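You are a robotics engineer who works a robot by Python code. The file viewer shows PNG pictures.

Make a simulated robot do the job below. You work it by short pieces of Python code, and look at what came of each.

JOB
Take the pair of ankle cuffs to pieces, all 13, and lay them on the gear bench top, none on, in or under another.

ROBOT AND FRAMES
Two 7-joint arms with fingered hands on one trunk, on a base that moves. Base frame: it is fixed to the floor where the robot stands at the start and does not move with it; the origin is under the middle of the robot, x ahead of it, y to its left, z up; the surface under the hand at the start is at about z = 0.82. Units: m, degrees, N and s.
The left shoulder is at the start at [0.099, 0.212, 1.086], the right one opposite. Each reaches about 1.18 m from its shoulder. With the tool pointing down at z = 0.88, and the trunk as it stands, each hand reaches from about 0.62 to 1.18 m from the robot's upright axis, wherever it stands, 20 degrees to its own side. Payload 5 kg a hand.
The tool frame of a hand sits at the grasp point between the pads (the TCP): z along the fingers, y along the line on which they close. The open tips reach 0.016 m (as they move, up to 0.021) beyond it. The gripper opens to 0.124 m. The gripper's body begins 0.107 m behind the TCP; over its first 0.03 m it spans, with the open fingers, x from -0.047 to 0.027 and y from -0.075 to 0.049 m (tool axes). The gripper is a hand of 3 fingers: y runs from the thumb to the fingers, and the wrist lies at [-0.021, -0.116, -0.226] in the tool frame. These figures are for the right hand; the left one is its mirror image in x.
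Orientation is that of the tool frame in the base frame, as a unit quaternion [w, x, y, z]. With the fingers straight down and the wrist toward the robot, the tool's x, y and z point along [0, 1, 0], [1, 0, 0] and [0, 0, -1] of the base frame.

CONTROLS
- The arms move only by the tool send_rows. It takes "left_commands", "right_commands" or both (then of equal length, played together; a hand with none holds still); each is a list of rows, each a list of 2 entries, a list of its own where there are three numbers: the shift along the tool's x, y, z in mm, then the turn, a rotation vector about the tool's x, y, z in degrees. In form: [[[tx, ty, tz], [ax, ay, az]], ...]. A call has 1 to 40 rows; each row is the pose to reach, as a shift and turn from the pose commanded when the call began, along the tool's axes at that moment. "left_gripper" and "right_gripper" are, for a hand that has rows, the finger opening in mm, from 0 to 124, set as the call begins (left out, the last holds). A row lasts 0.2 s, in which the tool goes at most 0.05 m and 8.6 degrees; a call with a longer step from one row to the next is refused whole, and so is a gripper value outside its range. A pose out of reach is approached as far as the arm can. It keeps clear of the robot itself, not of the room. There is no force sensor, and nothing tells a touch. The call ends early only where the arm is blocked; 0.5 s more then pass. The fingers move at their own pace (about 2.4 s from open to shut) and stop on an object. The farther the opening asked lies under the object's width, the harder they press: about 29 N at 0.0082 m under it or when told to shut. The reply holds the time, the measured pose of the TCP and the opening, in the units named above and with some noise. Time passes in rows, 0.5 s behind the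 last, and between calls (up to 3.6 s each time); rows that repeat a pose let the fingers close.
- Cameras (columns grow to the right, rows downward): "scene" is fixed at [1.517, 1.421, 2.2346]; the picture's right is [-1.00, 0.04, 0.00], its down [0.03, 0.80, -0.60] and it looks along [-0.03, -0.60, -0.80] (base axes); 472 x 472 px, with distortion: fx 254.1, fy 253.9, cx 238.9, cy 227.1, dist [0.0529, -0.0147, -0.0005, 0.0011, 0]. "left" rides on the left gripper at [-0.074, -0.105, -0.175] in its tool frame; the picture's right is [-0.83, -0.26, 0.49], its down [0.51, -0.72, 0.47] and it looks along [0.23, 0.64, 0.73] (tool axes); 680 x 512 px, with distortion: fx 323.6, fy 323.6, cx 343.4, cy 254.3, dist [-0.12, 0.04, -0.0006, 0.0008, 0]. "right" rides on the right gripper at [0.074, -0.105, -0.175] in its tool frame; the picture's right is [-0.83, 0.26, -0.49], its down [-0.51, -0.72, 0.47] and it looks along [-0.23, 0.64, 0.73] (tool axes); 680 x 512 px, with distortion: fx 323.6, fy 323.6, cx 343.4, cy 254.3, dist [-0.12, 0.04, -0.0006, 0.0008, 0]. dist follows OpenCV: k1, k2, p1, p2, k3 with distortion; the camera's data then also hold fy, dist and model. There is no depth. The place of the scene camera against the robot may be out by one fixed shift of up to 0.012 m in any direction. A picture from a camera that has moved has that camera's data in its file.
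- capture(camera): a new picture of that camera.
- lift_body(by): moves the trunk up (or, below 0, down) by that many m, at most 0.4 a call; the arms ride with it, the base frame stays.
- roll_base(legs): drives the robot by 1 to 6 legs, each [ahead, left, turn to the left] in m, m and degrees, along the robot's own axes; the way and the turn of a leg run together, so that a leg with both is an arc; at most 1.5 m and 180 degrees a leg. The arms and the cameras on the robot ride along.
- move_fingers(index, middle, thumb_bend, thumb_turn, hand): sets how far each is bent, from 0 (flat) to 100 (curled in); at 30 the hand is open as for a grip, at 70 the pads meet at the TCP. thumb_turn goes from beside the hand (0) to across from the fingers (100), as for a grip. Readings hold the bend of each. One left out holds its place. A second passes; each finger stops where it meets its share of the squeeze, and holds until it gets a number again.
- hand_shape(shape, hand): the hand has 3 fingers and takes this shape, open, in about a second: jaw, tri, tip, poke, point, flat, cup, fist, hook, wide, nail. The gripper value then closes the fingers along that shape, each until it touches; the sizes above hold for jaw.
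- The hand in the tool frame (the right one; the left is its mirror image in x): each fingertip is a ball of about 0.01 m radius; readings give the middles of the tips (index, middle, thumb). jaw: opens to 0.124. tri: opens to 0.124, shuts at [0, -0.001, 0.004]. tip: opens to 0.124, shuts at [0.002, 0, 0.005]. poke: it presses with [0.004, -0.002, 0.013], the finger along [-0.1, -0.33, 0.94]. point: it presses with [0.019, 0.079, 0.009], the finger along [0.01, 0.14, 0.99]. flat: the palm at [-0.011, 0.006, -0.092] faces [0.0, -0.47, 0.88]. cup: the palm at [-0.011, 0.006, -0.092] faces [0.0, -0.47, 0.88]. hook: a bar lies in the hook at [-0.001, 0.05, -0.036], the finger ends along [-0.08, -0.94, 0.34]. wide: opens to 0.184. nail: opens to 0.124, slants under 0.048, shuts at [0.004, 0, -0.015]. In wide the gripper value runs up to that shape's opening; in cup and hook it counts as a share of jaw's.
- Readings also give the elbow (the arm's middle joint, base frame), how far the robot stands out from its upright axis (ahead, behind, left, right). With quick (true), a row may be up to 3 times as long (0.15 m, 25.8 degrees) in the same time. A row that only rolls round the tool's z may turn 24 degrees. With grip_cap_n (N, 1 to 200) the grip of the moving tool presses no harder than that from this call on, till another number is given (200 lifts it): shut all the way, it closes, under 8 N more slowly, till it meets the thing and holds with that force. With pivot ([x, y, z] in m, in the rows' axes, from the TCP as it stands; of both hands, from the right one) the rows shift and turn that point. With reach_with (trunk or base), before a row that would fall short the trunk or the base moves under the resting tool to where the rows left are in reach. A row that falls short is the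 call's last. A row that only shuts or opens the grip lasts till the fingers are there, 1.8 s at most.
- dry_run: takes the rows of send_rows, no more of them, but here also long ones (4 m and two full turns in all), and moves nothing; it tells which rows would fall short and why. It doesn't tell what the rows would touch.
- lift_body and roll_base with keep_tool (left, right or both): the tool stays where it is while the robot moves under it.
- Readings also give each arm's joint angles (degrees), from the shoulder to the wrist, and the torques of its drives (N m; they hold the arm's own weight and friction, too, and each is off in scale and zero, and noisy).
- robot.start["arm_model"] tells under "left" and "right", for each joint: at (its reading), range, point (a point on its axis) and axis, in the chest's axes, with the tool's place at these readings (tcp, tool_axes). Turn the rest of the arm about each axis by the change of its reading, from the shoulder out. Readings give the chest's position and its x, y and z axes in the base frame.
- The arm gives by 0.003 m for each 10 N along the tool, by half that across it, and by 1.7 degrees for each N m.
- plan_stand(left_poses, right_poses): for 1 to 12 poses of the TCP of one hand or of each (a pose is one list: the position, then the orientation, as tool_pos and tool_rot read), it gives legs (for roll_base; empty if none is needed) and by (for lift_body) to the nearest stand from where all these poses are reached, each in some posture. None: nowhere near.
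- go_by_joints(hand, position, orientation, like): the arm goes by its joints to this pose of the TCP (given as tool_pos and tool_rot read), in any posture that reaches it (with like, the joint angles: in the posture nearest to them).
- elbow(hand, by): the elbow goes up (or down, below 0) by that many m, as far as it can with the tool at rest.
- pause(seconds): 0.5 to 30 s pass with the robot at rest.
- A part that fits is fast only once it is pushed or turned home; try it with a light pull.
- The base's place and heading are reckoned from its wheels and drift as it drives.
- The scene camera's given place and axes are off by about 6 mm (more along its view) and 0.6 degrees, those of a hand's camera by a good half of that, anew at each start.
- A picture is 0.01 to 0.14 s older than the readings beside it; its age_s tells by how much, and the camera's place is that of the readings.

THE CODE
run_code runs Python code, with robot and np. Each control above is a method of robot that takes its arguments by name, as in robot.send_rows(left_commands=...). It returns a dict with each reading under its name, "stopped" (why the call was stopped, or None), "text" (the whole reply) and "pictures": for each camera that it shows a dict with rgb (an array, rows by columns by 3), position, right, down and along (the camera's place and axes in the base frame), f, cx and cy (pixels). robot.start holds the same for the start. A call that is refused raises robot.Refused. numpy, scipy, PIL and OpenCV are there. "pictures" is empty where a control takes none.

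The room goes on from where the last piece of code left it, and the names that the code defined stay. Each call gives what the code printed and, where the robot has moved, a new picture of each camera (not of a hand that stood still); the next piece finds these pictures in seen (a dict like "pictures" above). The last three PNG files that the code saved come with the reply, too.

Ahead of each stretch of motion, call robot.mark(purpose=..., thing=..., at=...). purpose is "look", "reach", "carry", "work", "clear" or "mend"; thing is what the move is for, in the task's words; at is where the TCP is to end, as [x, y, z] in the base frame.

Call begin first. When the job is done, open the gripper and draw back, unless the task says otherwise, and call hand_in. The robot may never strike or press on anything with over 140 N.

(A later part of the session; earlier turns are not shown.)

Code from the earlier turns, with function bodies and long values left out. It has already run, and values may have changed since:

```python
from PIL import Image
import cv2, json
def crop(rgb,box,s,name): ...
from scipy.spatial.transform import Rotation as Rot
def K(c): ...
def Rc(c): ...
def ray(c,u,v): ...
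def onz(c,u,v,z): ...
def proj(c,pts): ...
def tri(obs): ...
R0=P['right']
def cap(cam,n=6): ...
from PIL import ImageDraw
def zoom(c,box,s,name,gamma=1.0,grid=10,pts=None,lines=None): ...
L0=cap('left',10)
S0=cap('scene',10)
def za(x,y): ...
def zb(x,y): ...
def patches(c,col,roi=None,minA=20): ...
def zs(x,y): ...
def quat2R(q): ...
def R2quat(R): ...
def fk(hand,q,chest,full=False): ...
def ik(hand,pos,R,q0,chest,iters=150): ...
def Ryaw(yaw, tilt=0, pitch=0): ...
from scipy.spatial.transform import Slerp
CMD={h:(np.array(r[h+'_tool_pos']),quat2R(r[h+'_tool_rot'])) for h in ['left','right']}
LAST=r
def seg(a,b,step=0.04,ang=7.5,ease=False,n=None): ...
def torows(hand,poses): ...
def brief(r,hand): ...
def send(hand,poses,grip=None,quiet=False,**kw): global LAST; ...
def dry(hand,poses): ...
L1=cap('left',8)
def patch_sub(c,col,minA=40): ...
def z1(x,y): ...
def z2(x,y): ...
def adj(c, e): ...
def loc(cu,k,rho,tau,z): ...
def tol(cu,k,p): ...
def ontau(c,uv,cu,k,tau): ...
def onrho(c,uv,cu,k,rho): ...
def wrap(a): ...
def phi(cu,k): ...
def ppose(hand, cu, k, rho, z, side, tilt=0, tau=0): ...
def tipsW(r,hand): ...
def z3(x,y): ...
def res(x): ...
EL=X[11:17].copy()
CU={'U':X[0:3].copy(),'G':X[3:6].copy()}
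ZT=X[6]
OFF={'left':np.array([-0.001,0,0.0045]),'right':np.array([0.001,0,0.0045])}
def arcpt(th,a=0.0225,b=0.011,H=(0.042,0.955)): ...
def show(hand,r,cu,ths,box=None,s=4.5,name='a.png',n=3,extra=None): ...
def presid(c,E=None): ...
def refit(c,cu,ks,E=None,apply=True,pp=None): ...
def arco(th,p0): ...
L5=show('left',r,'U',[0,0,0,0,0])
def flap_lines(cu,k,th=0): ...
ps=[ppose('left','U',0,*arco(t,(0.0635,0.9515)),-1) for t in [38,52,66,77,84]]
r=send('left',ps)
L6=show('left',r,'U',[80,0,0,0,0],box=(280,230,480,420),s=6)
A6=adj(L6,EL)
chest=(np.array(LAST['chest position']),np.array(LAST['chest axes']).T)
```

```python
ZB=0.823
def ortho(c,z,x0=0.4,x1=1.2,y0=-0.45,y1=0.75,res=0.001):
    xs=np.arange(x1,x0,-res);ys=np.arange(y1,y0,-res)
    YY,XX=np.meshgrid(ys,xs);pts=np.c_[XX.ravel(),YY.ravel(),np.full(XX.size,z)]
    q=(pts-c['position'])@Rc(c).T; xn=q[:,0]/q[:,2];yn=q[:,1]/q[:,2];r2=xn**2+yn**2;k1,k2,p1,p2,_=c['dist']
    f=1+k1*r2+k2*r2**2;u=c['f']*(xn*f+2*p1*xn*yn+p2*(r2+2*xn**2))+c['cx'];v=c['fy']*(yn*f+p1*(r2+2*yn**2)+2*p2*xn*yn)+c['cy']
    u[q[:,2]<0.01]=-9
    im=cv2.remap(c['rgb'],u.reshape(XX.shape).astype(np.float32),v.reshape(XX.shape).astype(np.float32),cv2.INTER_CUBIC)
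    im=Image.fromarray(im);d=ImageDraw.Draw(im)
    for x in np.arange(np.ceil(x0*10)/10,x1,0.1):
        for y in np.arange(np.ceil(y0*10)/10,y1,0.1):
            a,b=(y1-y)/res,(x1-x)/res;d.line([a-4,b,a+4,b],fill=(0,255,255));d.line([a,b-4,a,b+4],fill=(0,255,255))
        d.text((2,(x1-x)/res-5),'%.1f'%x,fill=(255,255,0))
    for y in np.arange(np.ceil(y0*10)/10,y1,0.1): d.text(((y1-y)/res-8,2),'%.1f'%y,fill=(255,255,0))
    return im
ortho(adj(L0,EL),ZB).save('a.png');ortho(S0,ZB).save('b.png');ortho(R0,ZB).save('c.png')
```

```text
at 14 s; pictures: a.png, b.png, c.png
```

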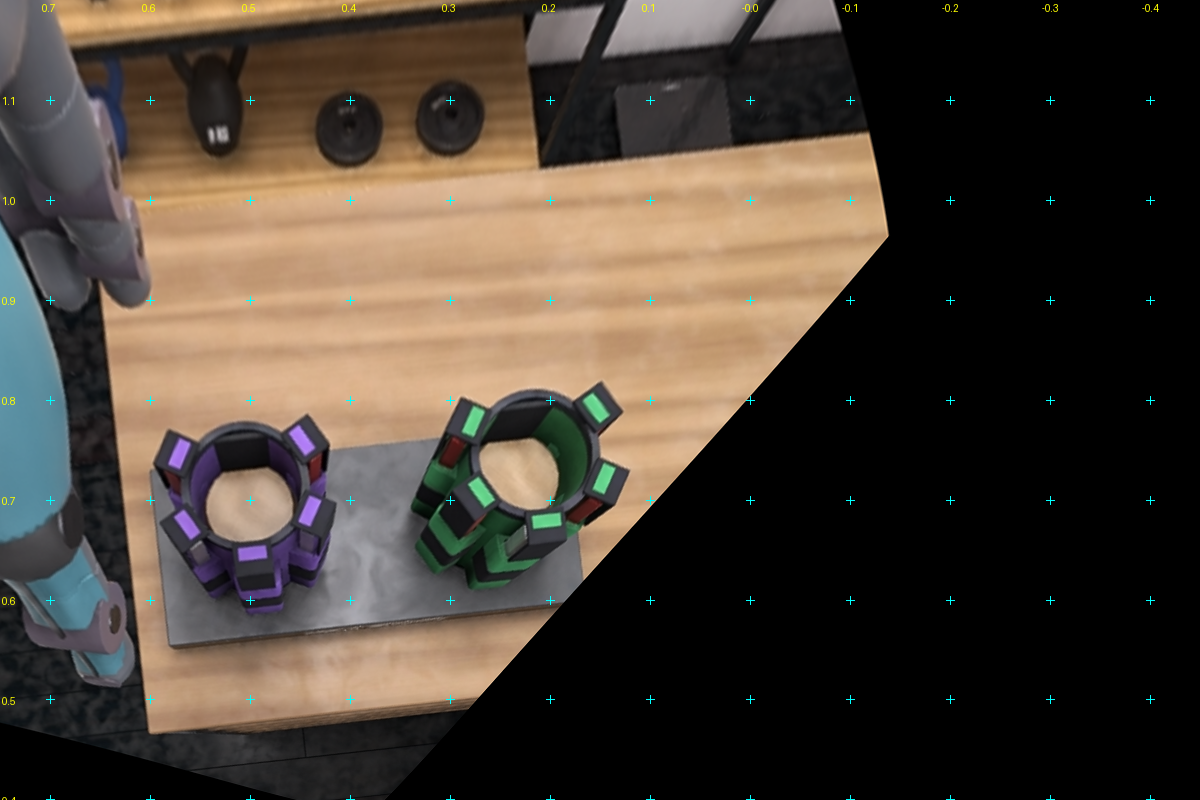

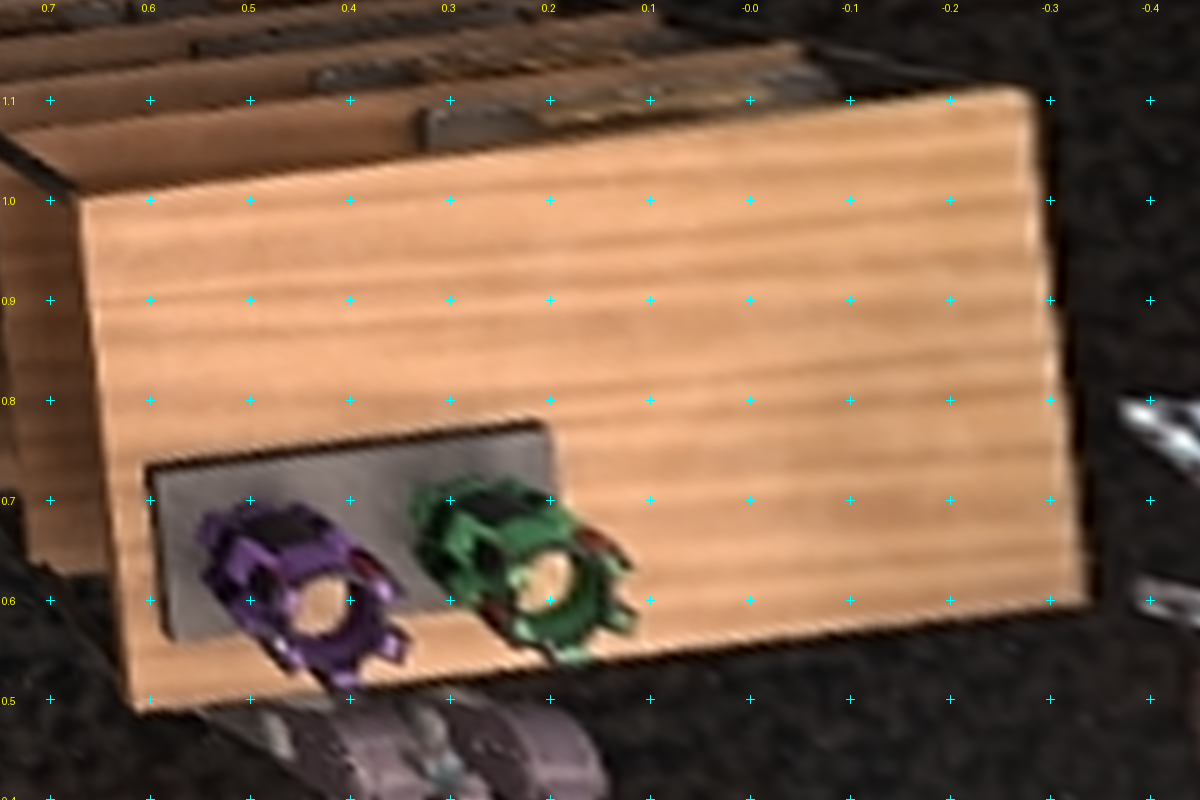

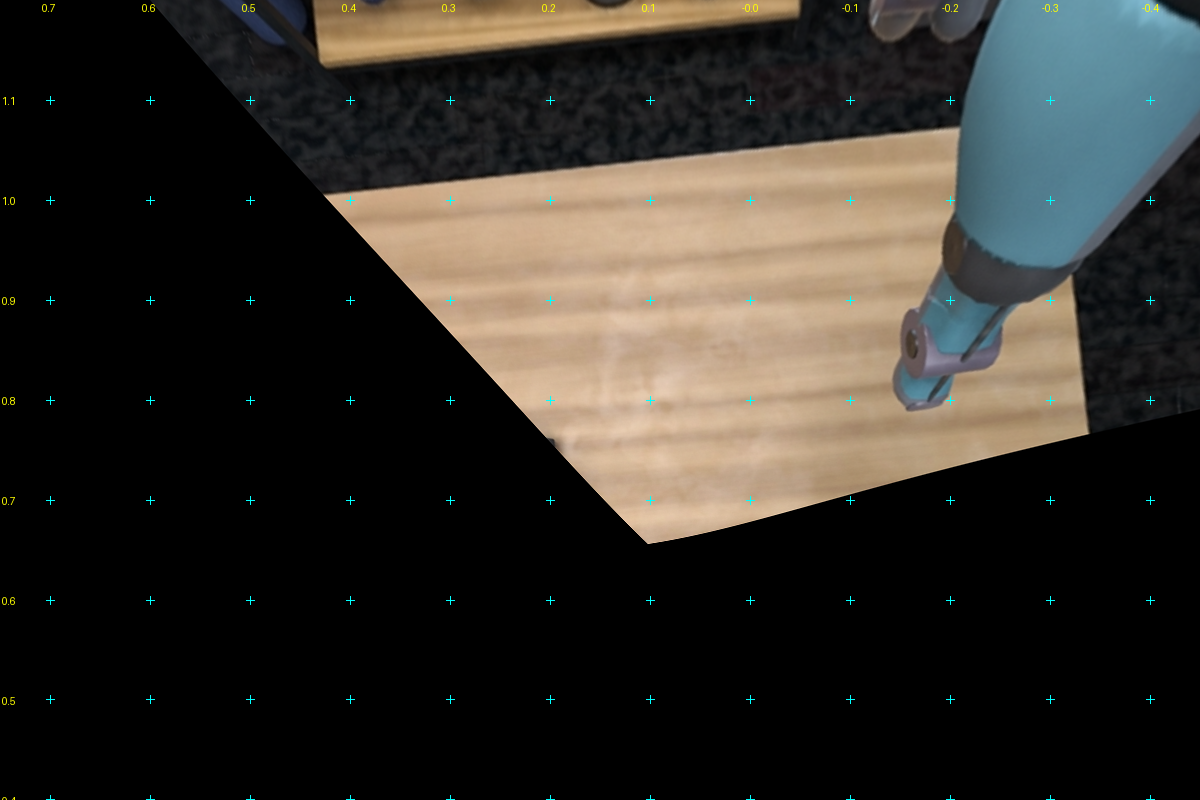

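```python
def spline(way,step=0.035,ang=7.5,n=None,ease=(True,True)):
    # way: list of (pos,R); smooth path through them, sampled under the row limits
    from scipy.interpolate import PchipInterpolator
    Pp=np.array([w[0] for w in way],float);Rs=Rot.from_matrix([w[1] for w in way])
    d=[max(np.linalg.norm(Pp[i+1]-Pp[i])/step,np.degrees((Rs[i].inv()*Rs[i+1]).magnitude())/ang,1e-3) for i in range(len(way)-1)]
    t=np.r_[0,np.cumsum(d)];f=PchipInterpolator(t,Pp);sl=Slerp(t,Rs)
    n0=n or max(1,int(np.ceil(t[-1]+0.5*sum(ease))))
    for nn in range(n0,n0+30):
        w=np.ones(nn)
        if nn>2:
            if ease[0]: w[0]=0.5
            if ease[1]: w[-1]=0.4
        tt=np.minimum(np.cumsum(w)/w.sum()*t[-1],t[-1])
        out=[(f(x),sl(x).as_matrix()) for x in tt]
        if steps_ok([way[0]]+out): return out
    raise ValueError
def steps_ok(ps):
    return all(np.linalg.norm(np.array(a[0])-b[0])<0.049 and np.degrees(Rot.from_matrix(a[1].T@b[1]).magnitude())<8.45 for a,b in zip(ps[:-1],ps[1:]))
refit(L5,'U',[1,2,3,4],apply=False)
CU['U']=np.array([0.6460,0.4927,6.8])
ZG=0.936;RB=0.0552
g=ppose('left','U',0,RB,ZG,-1,40)
ps=[CMD['left']]+spline([CMD['left'],ppose('left','U',0,0.078,0.940,-1,20),g],0.012,7.5)
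robot.mark(purpose='reach',thing='bar in the back-left pocket of the purple cuff',at=g[0].tolist())
r=send('left',ps,grip=42)
def bar_lines(cu,k):
    w=0.0125
    c=[(0.0495,-w),(0.0495,w),(0.061,w),(0.061,-w)]
    return [[loc(CU[cu],k,a,b,0.950) for a,b in c+c[:1]]]+[[loc(CU[cu],k,a,b,0.950),loc(CU[cu],k,a,b,0.917)] for a,b in c]
print([tol(CU['U'],0,p) for p in tipsW(r,'left')])
L7=show('left',r,'U',[80,0,0,0,0],extra=bar_lines('U',0))
```

```text
refit U 4 [0.6453 0.4925 7.1655] delta [ 0.     -0.0004  0.926 ] rms 0.21
left t 17.6 stopped None pos [0.6702 0.5469 0.9397] err mm [1.  0.1 0.9] rot err [-0.1 -0.1  0.2] open 0.0428
   tips [[-0.001, 0.0308, 0.005], [0.0114, -0.0045, -0.057], [-0.0003, -0.0307, 0.0027]] q [0.5, 102.4, 24.9, 80.7, 155.0, -66.7, -29.6] tau [29.55, 30.86, 27.73, -2.5, 1.84, -0.06, 0.0]
[array([ 0.0553, -0.0317,  0.9366]), array([0.1048, 0.0037, 0.976 ]), array([0.0574, 0.0298, 0.9377])]
at 18 s; pictures: scene, left, a.png
```

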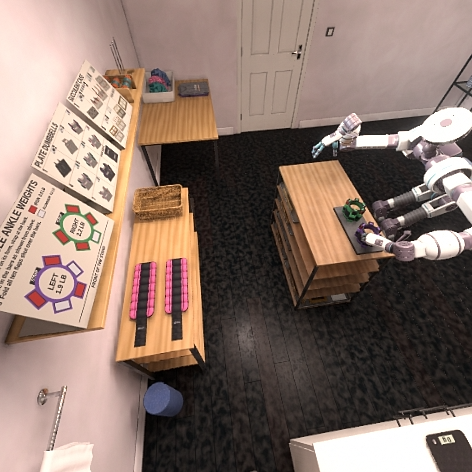

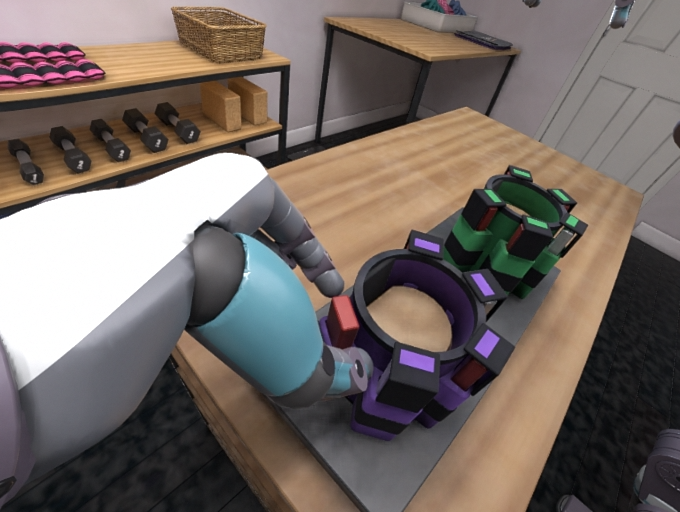

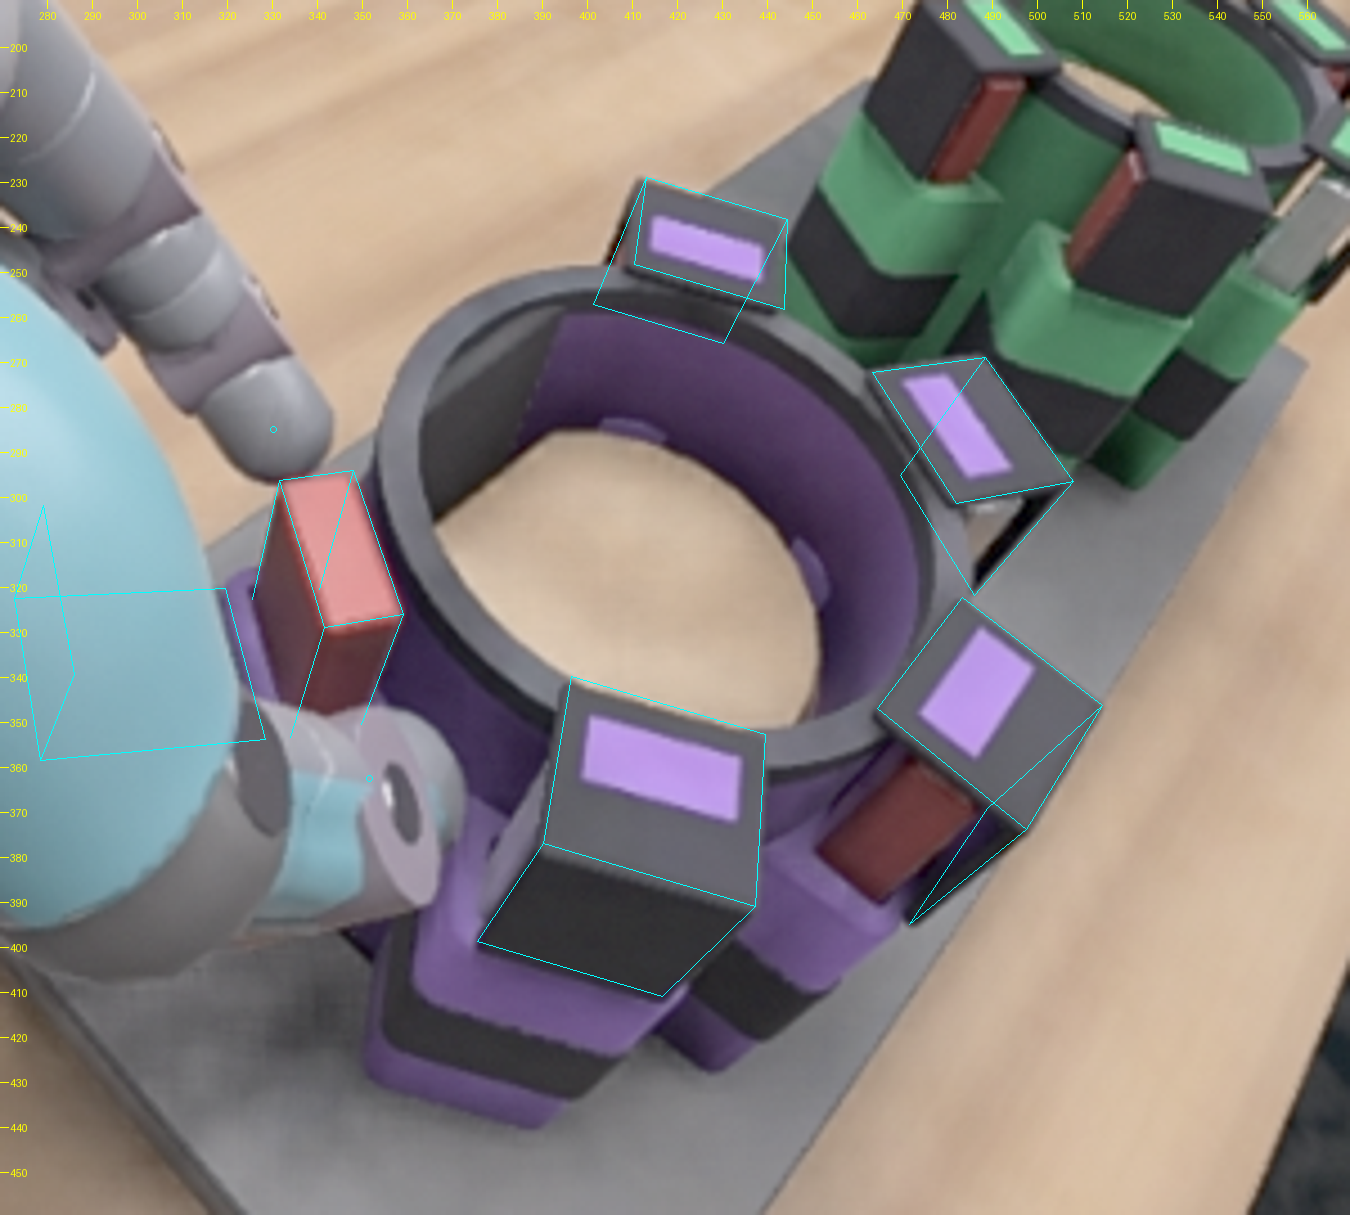

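```python
g=ppose('left','U',0,RB-0.0006,ZG-0.0005,-1,40,tau=0.0005)
r=send('left',[g],grip=0,grip_cap_n=20)
print([tol(CU['U'],0,p) for p in tipsW(r,'left')])
assert 0.018<r['left_opening']<0.028
ps=[(g[0]+[0,0,dz],g[1]) for dz in [0.005,0.015,0.03,0.047,0.065,0.085,0.103,0.113]]
robot.mark(purpose='carry',thing='bar from the back-left pocket of the purple cuff',at=ps[-1][0].tolist())
r=send('left',ps)
L8=show('left',r,'U',[None,0,0,0,0],box=(250,230,550,512))
```

```text
left t 19.4 stopped None pos [0.6692 0.5464 0.9386] err mm [ 0.7 -0.   0.3] rot err [-0.1 -0.1  0.2] open 0.0219
   tips [[-0.0021, 0.0207, 0.0046], [0.0116, -0.0043, -0.0589], [-0.0004, -0.0206, 0.0033]] q [0.7, 102.2, 24.8, 80.8, 154.7, -66.7, -29.5] tau [29.54, 32.57, 28.79, -3.87, 2.1, 0.02, -0.11]
[array([ 0.0539, -0.0209,  0.9365]), array([0.1053, 0.0042, 0.9762]), array([0.0561, 0.0204, 0.9362])]
left t 21.4 stopped None pos [0.6697 0.547  1.0522] err mm [1.2 0.6 0.9] rot err [-0.  -0.   0.2] open 0.0203
   tips [[-0.0021, 0.0207, 0.0046], [0.0118, -0.0032, -0.0708], [-0.0003, -0.0192, 0.0031]] q [8.9, 104.3, 27.0, 78.8, 152.6, -73.8, -20.8] tau [28.81, 34.67, 30.17, -3.58, 2.82, 0.26, 0.08]
at 21 s; pictures: scene, left, a.png
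```

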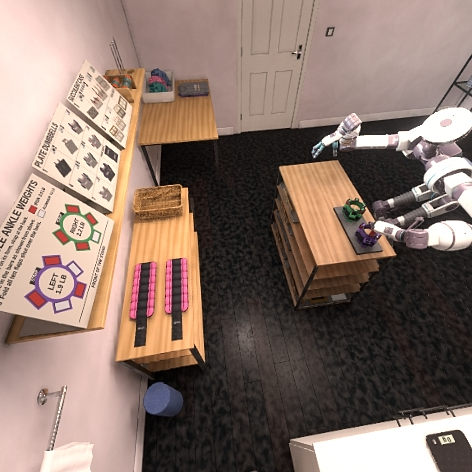

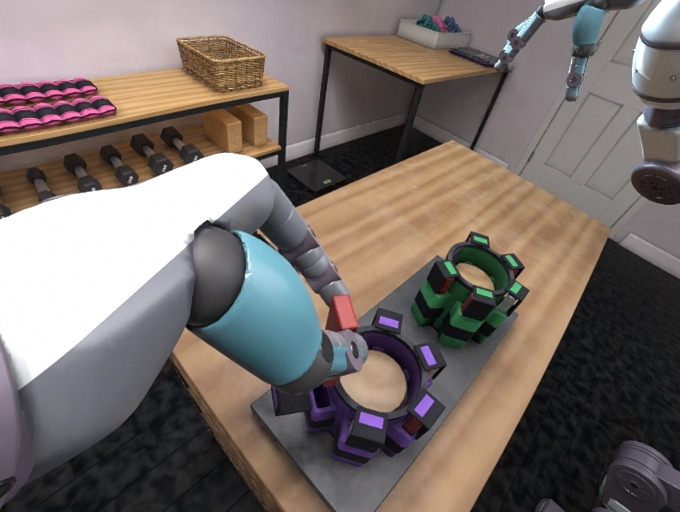

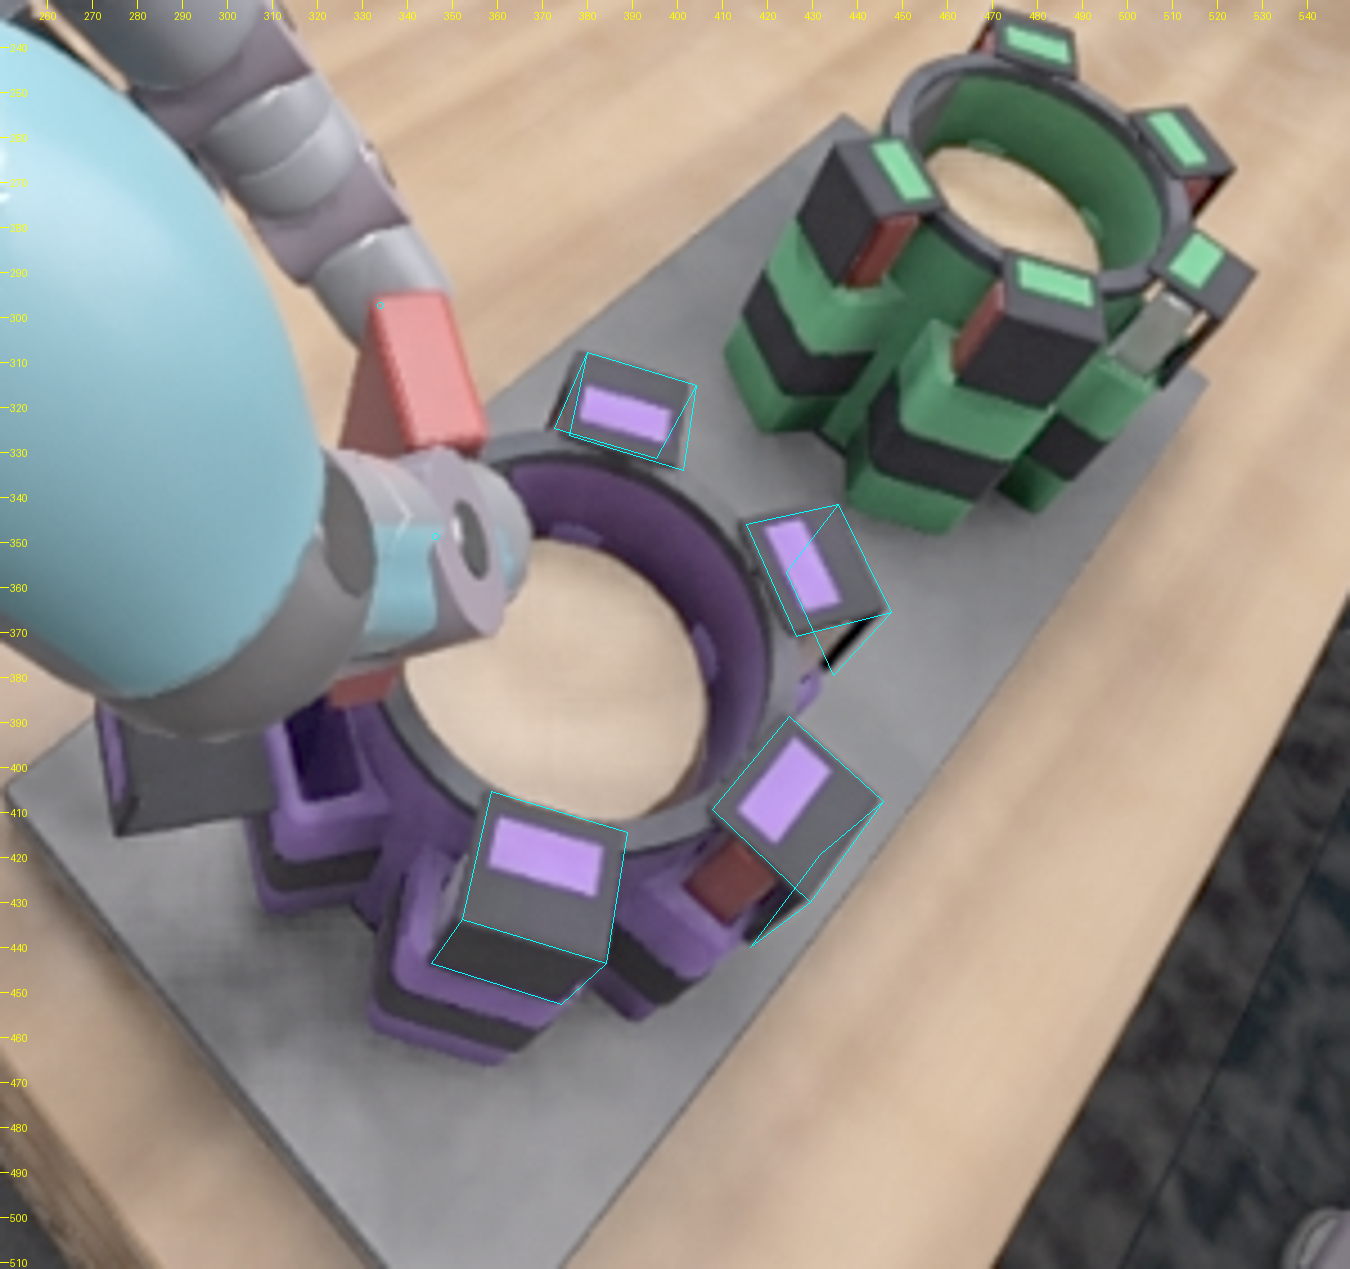

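```python
A8=adj(L8,EL);A7=adj(L7,EL);A0=adj(L0,EL)
for p in [(330,707),(385,697)]:
    print(ontau(A8,(250+p[0]/4.5-.5,230+p[1]/4.5-.5),CU['U'],0,0.012))
print(tipsW(r,'left'))
def ortho_raw(c,z,x0,x1,y0,y1,res=0.001):
    xs=np.arange(x1,x0,-res);ys=np.arange(y1,y0,-res)
    YY,XX=np.meshgrid(ys,xs);uv=proj(c,np.c_[XX.ravel(),YY.ravel(),np.full(XX.size,z)]).astype(np.float32)
    return cv2.remap(c['rgb'],uv[:,0].reshape(XX.shape),uv[:,1].reshape(XX.shape),cv2.INTER_CUBIC).astype(np.float32).mean(2)
def hp(a): return cv2.GaussianBlur(a,(0,0),1.2)-cv2.GaussianBlur(a,(0,0),8)
for nm,(a,b),box in [('0-8',(A0,A8),(0.82,0.99,0.05,0.3)),('0-7',(A0,A7),(0.85,0.99,0.1,0.35)),('7-8',(A7,A8),(0.85,0.99,0.1,0.3)),('0-8 front',(A0,A8),(0.49,0.55,0.38,0.52))]:
    zs_=np.arange(0.81,0.84,0.001);sc=[np.corrcoef(hp(ortho_raw(a,z,*box,0.002)).ravel(),hp(ortho_raw(b,z,*box,0.002)).ravel())[0,1] for z in zs_]
    print(nm,zs_[np.argmax(sc)],np.max(sc))
print('plate near-right',tri([(A7,*z3(1308,365)),(A8,250+1209/4.5-.5,230+381/4.5-.5)]))
print('bench far right',tri([(A7,466,106.5),(A8,451,140)]),'near right',tri([(A7,644,195),(A8,611,228)]))
zoom(L8,(300,440,440,512),8,'a.png',0.7)
```

```text
[0.0616 0.012  0.9714]
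[0.051  0.012  0.9706]
[[0.6869 0.5346 1.0501]
 [0.6882 0.5984 1.0988]
 [0.6512 0.5526 1.05  ]]
0-8 0.8210000000000001 0.9927182698481275
0-7 0.8180000000000001 0.9768239826251499
7-8 0.8170000000000001 0.996453812597256
0-8 front 0.8390000000000001 0.26860888383076
plate near-right (array([0.5942, 0.1742, 0.8394]), [array([-0.4, -0.3]), array([0.4, 0.3])])
bench far right (array([ 1.0837, -0.2939,  0.821 ]), [array([-0.6, -0.2]), array([0.6, 0.2])]) near right (array([ 0.5712, -0.3805,  0.8148]), [array([-0.5, -0.3]), array([0.4, 0.3])])
at 21 s; pictures: a.png
```

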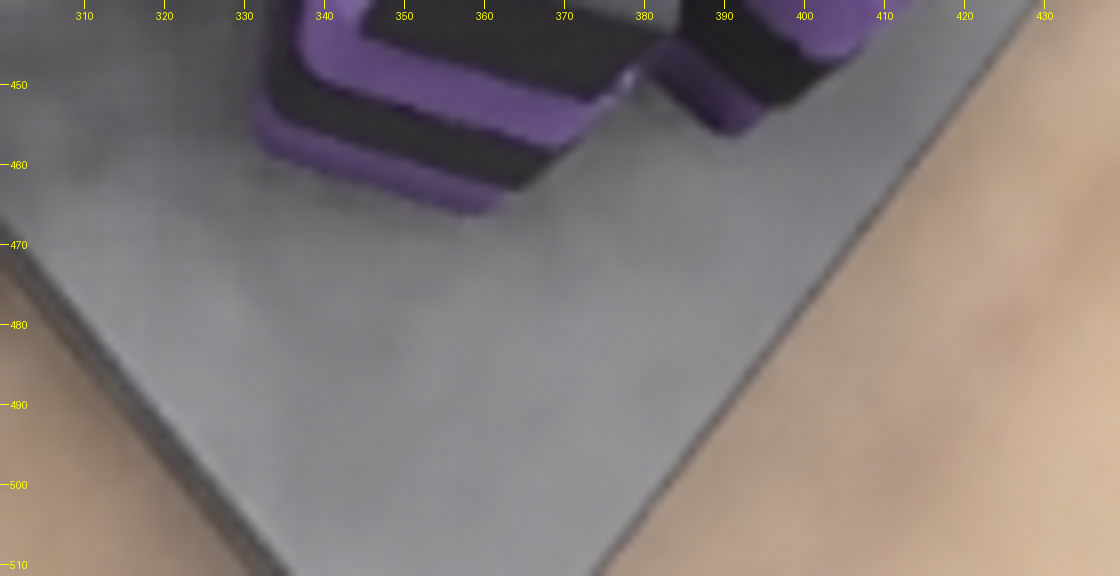

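```python
ZB=0.820
BO=np.array([0.467,0.602]);BA=np.radians(6.2)
def bench(u,v): return BO+u*np.array([np.cos(BA),np.sin(BA)])+v*np.array([-np.sin(BA),np.cos(BA)])
def laypose(hand,ctr,yaw,side,s,h,lean=10):
    # side as in the grasp: the bar's free end points along -side * tool x ; s: shift of the pinch along that way from its last place
    R=Ryaw(yaw,-lean*side);d=-side*Ryaw(yaw)[:,0]
    p=np.r_[ctr,ZB+h]+d*(s-0.033)
    return (p-R@OFF[hand],R)
ctr=bench(0.46,-0.10)
hov=laypose('left',ctr,6.2,-1,0.035,0.095)
print(hov[0],hov[1][:,2])
mid=((CMD['left'][0]+hov[0])/2*[1,1,0]+[0,0,1.03],Slerp([0,1],Rot.from_matrix([CMD['left'][1],hov[1]]))(0.5).as_matrix())
ps=spline([CMD['left'],mid,hov],0.035,7)
dry('left',ps)
robot.mark(purpose='carry',thing='bar from the back-left pocket of the purple cuff',at=laypose('left',ctr,6.2,-1,0,0.012)[0].tolist())
r=send('left',ps)
def held_lines(r,hand,ang,side,up=0.014,L=0.095):
    # ang: bar's angle from tool z toward -side*x
    R=quat2R(r[hand+'_tool_rot']);c=tipsW(r,hand)[[0,2]].mean(0);a=np.radians(ang)
    d=R@np.array([-side*np.sin(a),0,np.cos(a)]);y=R[:,1];n=np.cross(y,d)
    cs=[(-1,-1),(-1,1),(1,1),(1,-1),(-1,-1)]
    e=lambda t:[c+d*t+y*0.0123*i+n*0.0057*j for i,j in cs]
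    return [e(-up),e(L-up)]+[[p,q] for p,q in zip(e(-up),e(L-up))]
L9=show('left',r,'U',[None]*5,box=(250,230,470,450),s=5,extra=held_lines(r,'left',40,-1))
```

```text
[0.9349 0.5545 0.9196] [-0.0188  0.1726 -0.9848]
every row is in reach
left fingertips at the last pose, as now bent (base frame): [[0.955, 0.556, 0.915], [0.932, 0.554, 0.992], [0.915, 0.553, 0.917]]
left t 24.1 stopped None pos [0.9346 0.5538 0.921 ] err mm [-0.3 -0.7  1.4] rot err [ 0.1 -0.1  0.4] open 0.0203
   tips [[-0.0021, 0.0207, 0.0046], [0.0118, -0.0032, -0.0708], [-0.0003, -0.0208, 0.0026]] q [-14.2, 138.9, 20.6, 71.2, 110.1, -33.3, 21.1] tau [51.99, 16.95, 19.75, -12.7, -0.43, 1.48, 0.12]
at 24 s; pictures: scene, left, a.png
```

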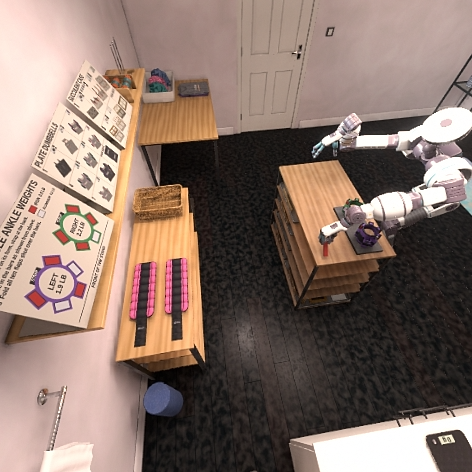

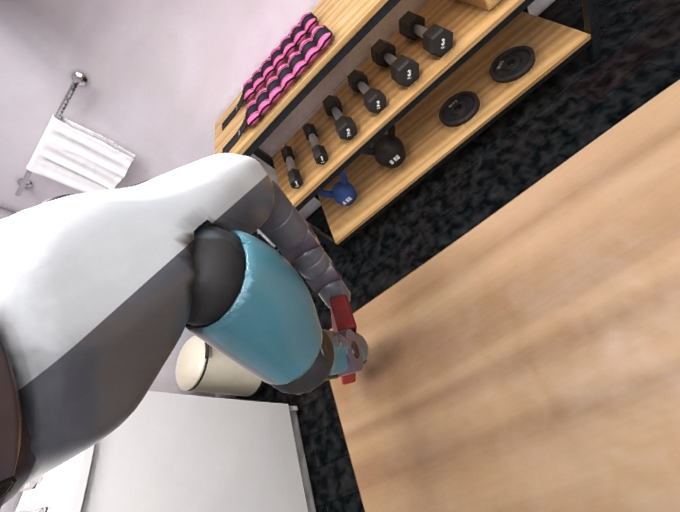

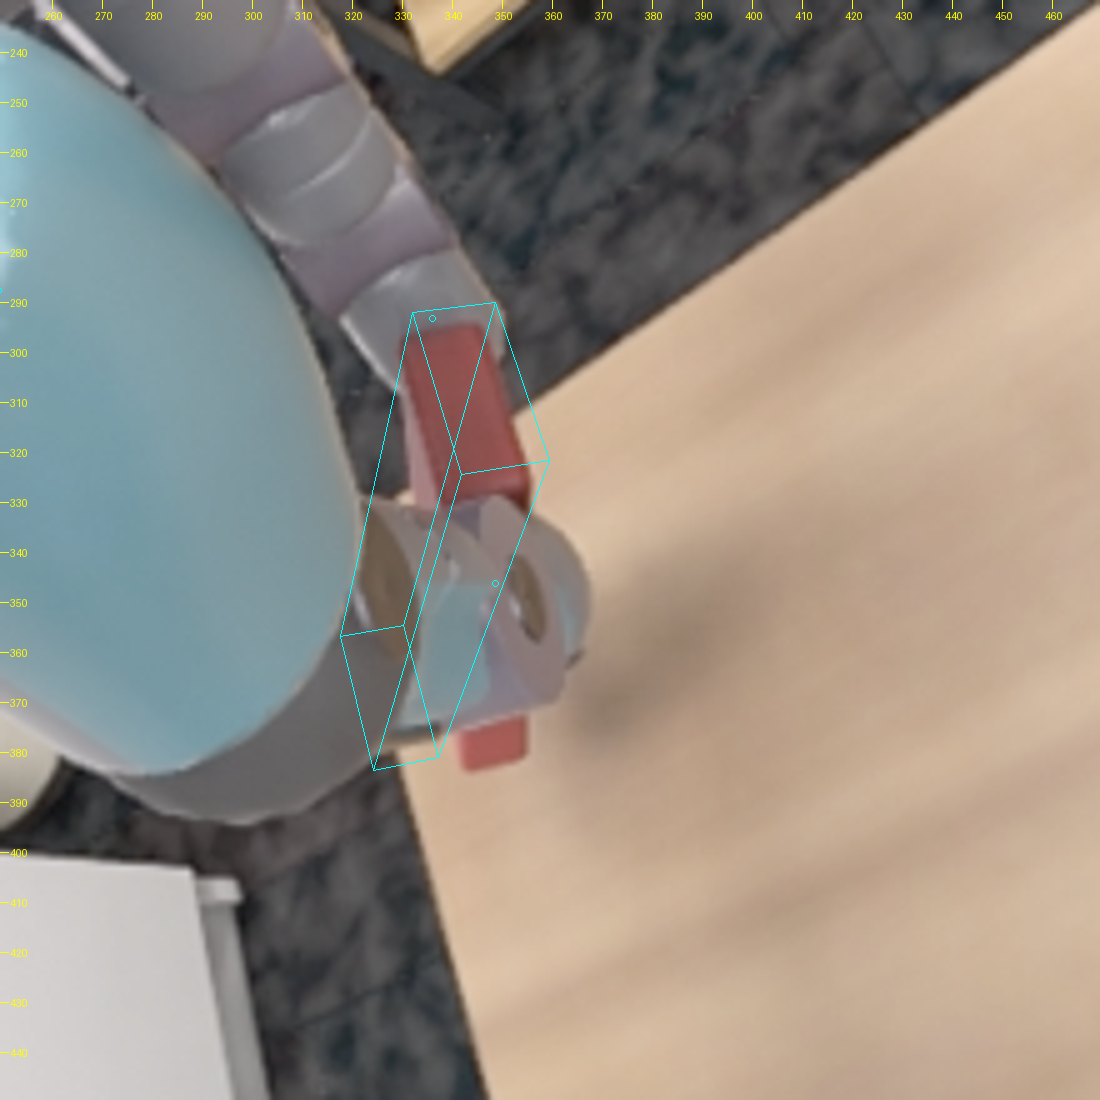

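```python
L9b=cap('left',6);A9=adj(L9b,EL)
for nm,(a,b),box in [('0-9',(A0,A9),(0.84,0.98,0.3,0.5)),('8-9',(A8,A9),(0.86,0.98,0.28,0.36)),('1-9',(adj(L1,EL),A9),(0.84,0.98,0.3,0.5))]:
    zs_=np.arange(0.805,0.84,0.001);sc=[np.corrcoef(hp(ortho_raw(a,z,*box,0.002)).ravel(),hp(ortho_raw(b,z,*box,0.002)).ravel())[0,1] for z in zs_]
    print(nm,zs_[np.argmax(sc)],np.max(sc))
# far edge as a line
def edgepts(c,pts,z): return np.array([onz(c,*p,z) for p in pts])
for z in [0.815,0.82,0.825]:
    e9=edgepts(A9,[(352,312.5),(469,230.5)],z); 
    uu=lambda p:(p[:,:2]-BO)@np.array([[np.cos(BA),np.sin(BA)],[-np.sin(BA),np.cos(BA)]]).T
    print(z,uu(e9).round(4).tolist(),uu(edgepts(A9,[(328,380),(347,449)],z)).round(4).tolist())
ortho(A9,0.82,0.75,1.05,0.2,0.7,0.0005).save('a.png');ortho(A0,0.82,0.75,1.05,0.2,0.7,0.0005).save('b.png')
for ang in [24,26,28,30]: print(ang,proj(A9,held_lines(r,'left',ang,-1)[1][:4]).round(1).tolist())
zoom(L9b,(300,280,400,400),7,'c.png',0.7)
```

```text
0-9 0.8230000000000001 0.18772285376484746
8-9 0.8390000000000001 -0.07458435283536152
1-9 0.8260000000000001 0.1643040100683523
0.815 [[0.5248, -0.0497], [0.524, -0.1945]] [[0.4733, 0.0038], [0.4047, 0.0029]]
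0.82 [[0.5216, -0.0525], [0.5208, -0.1946]] [[0.471, -0.0], [0.4038, -0.001]]
0.825 [[0.5183, -0.0553], [0.5176, -0.1947]] [[0.4687, -0.0039], [0.4028, -0.0048]]
24 [[363.0, 373.6], [350.2, 377.7], [342.5, 351.5], [354.8, 347.8]]
26 [[359.9, 374.7], [346.9, 378.6], [339.4, 352.4], [351.8, 348.8]]
28 [[356.7, 375.7], [343.7, 379.4], [336.3, 353.1], [348.7, 349.7]]
30 [[353.5, 376.7], [340.4, 380.2], [333.2, 353.9], [345.7, 350.7]]
at 24 s; pictures: a.png, b.png, c.png
```

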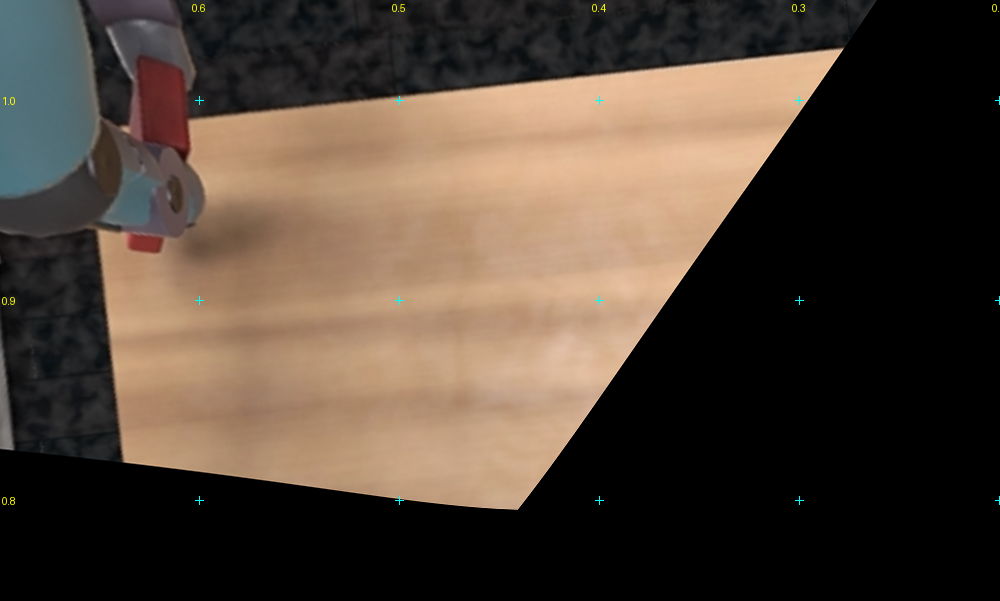

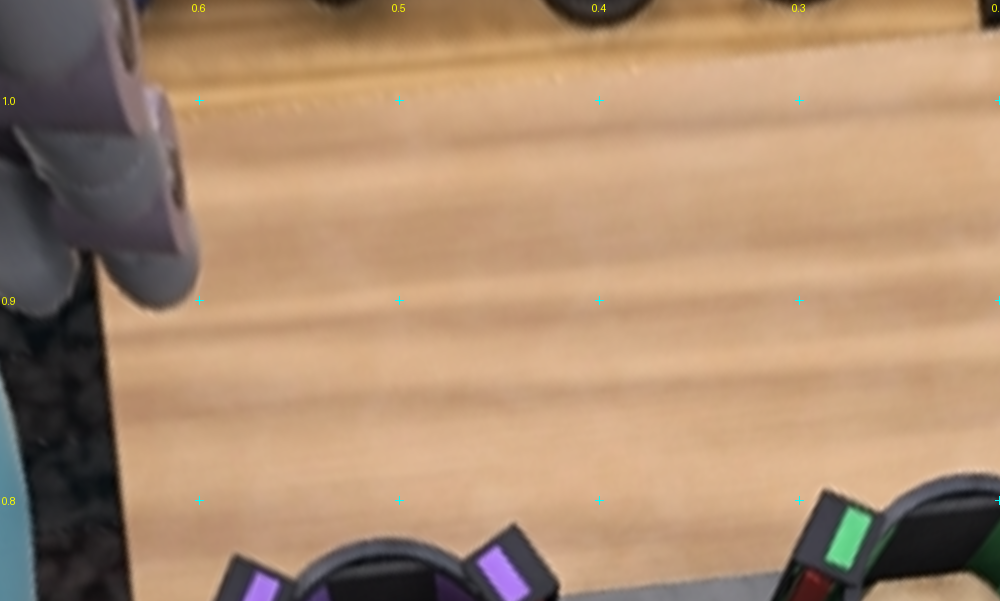

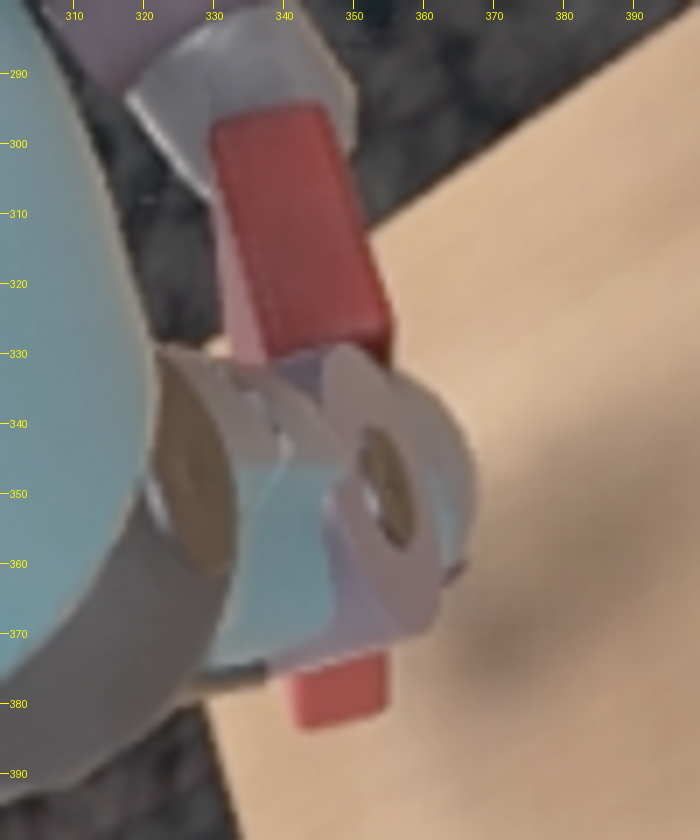

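```python
ZB=0.821
LAY=[(0.033,0.080),(0.025,0.067),(0.014,0.055),(0.005,0.042),(-0.001,0.029),(-0.005,0.018),(-0.006,0.011)]
ps=[laypose('left',ctr,6.2,-1,s_,h) for s_,h in LAY]
r=send('left',ps)
L10=show('left',r,'U',[None]*5,box=(230,230,450,450),s=5,extra=held_lines(r,'left',76,-1))
zoom(cap('scene',4),(300,210,400,280),10,'b.png',0.8)
```

```text
left t 25.9 stopped None pos [0.9401 0.5145 0.8372] err mm [0.8 0.8 0.6] rot err [-0.1  0.1  0.3] open 0.021
   tips [[-0.0013, 0.0185, 0.0046], [0.0118, -0.0032, -0.0708], [-0.0015, -0.0199, 0.0028]] q [-23.5, 135.8, 31.2, 74.4, 90.5, -34.3, 36.2] tau [49.41, 10.75, 20.35, -9.82, -0.17, 0.87, 0.17]
at 26 s; pictures: scene, left, a.png, b.png
```

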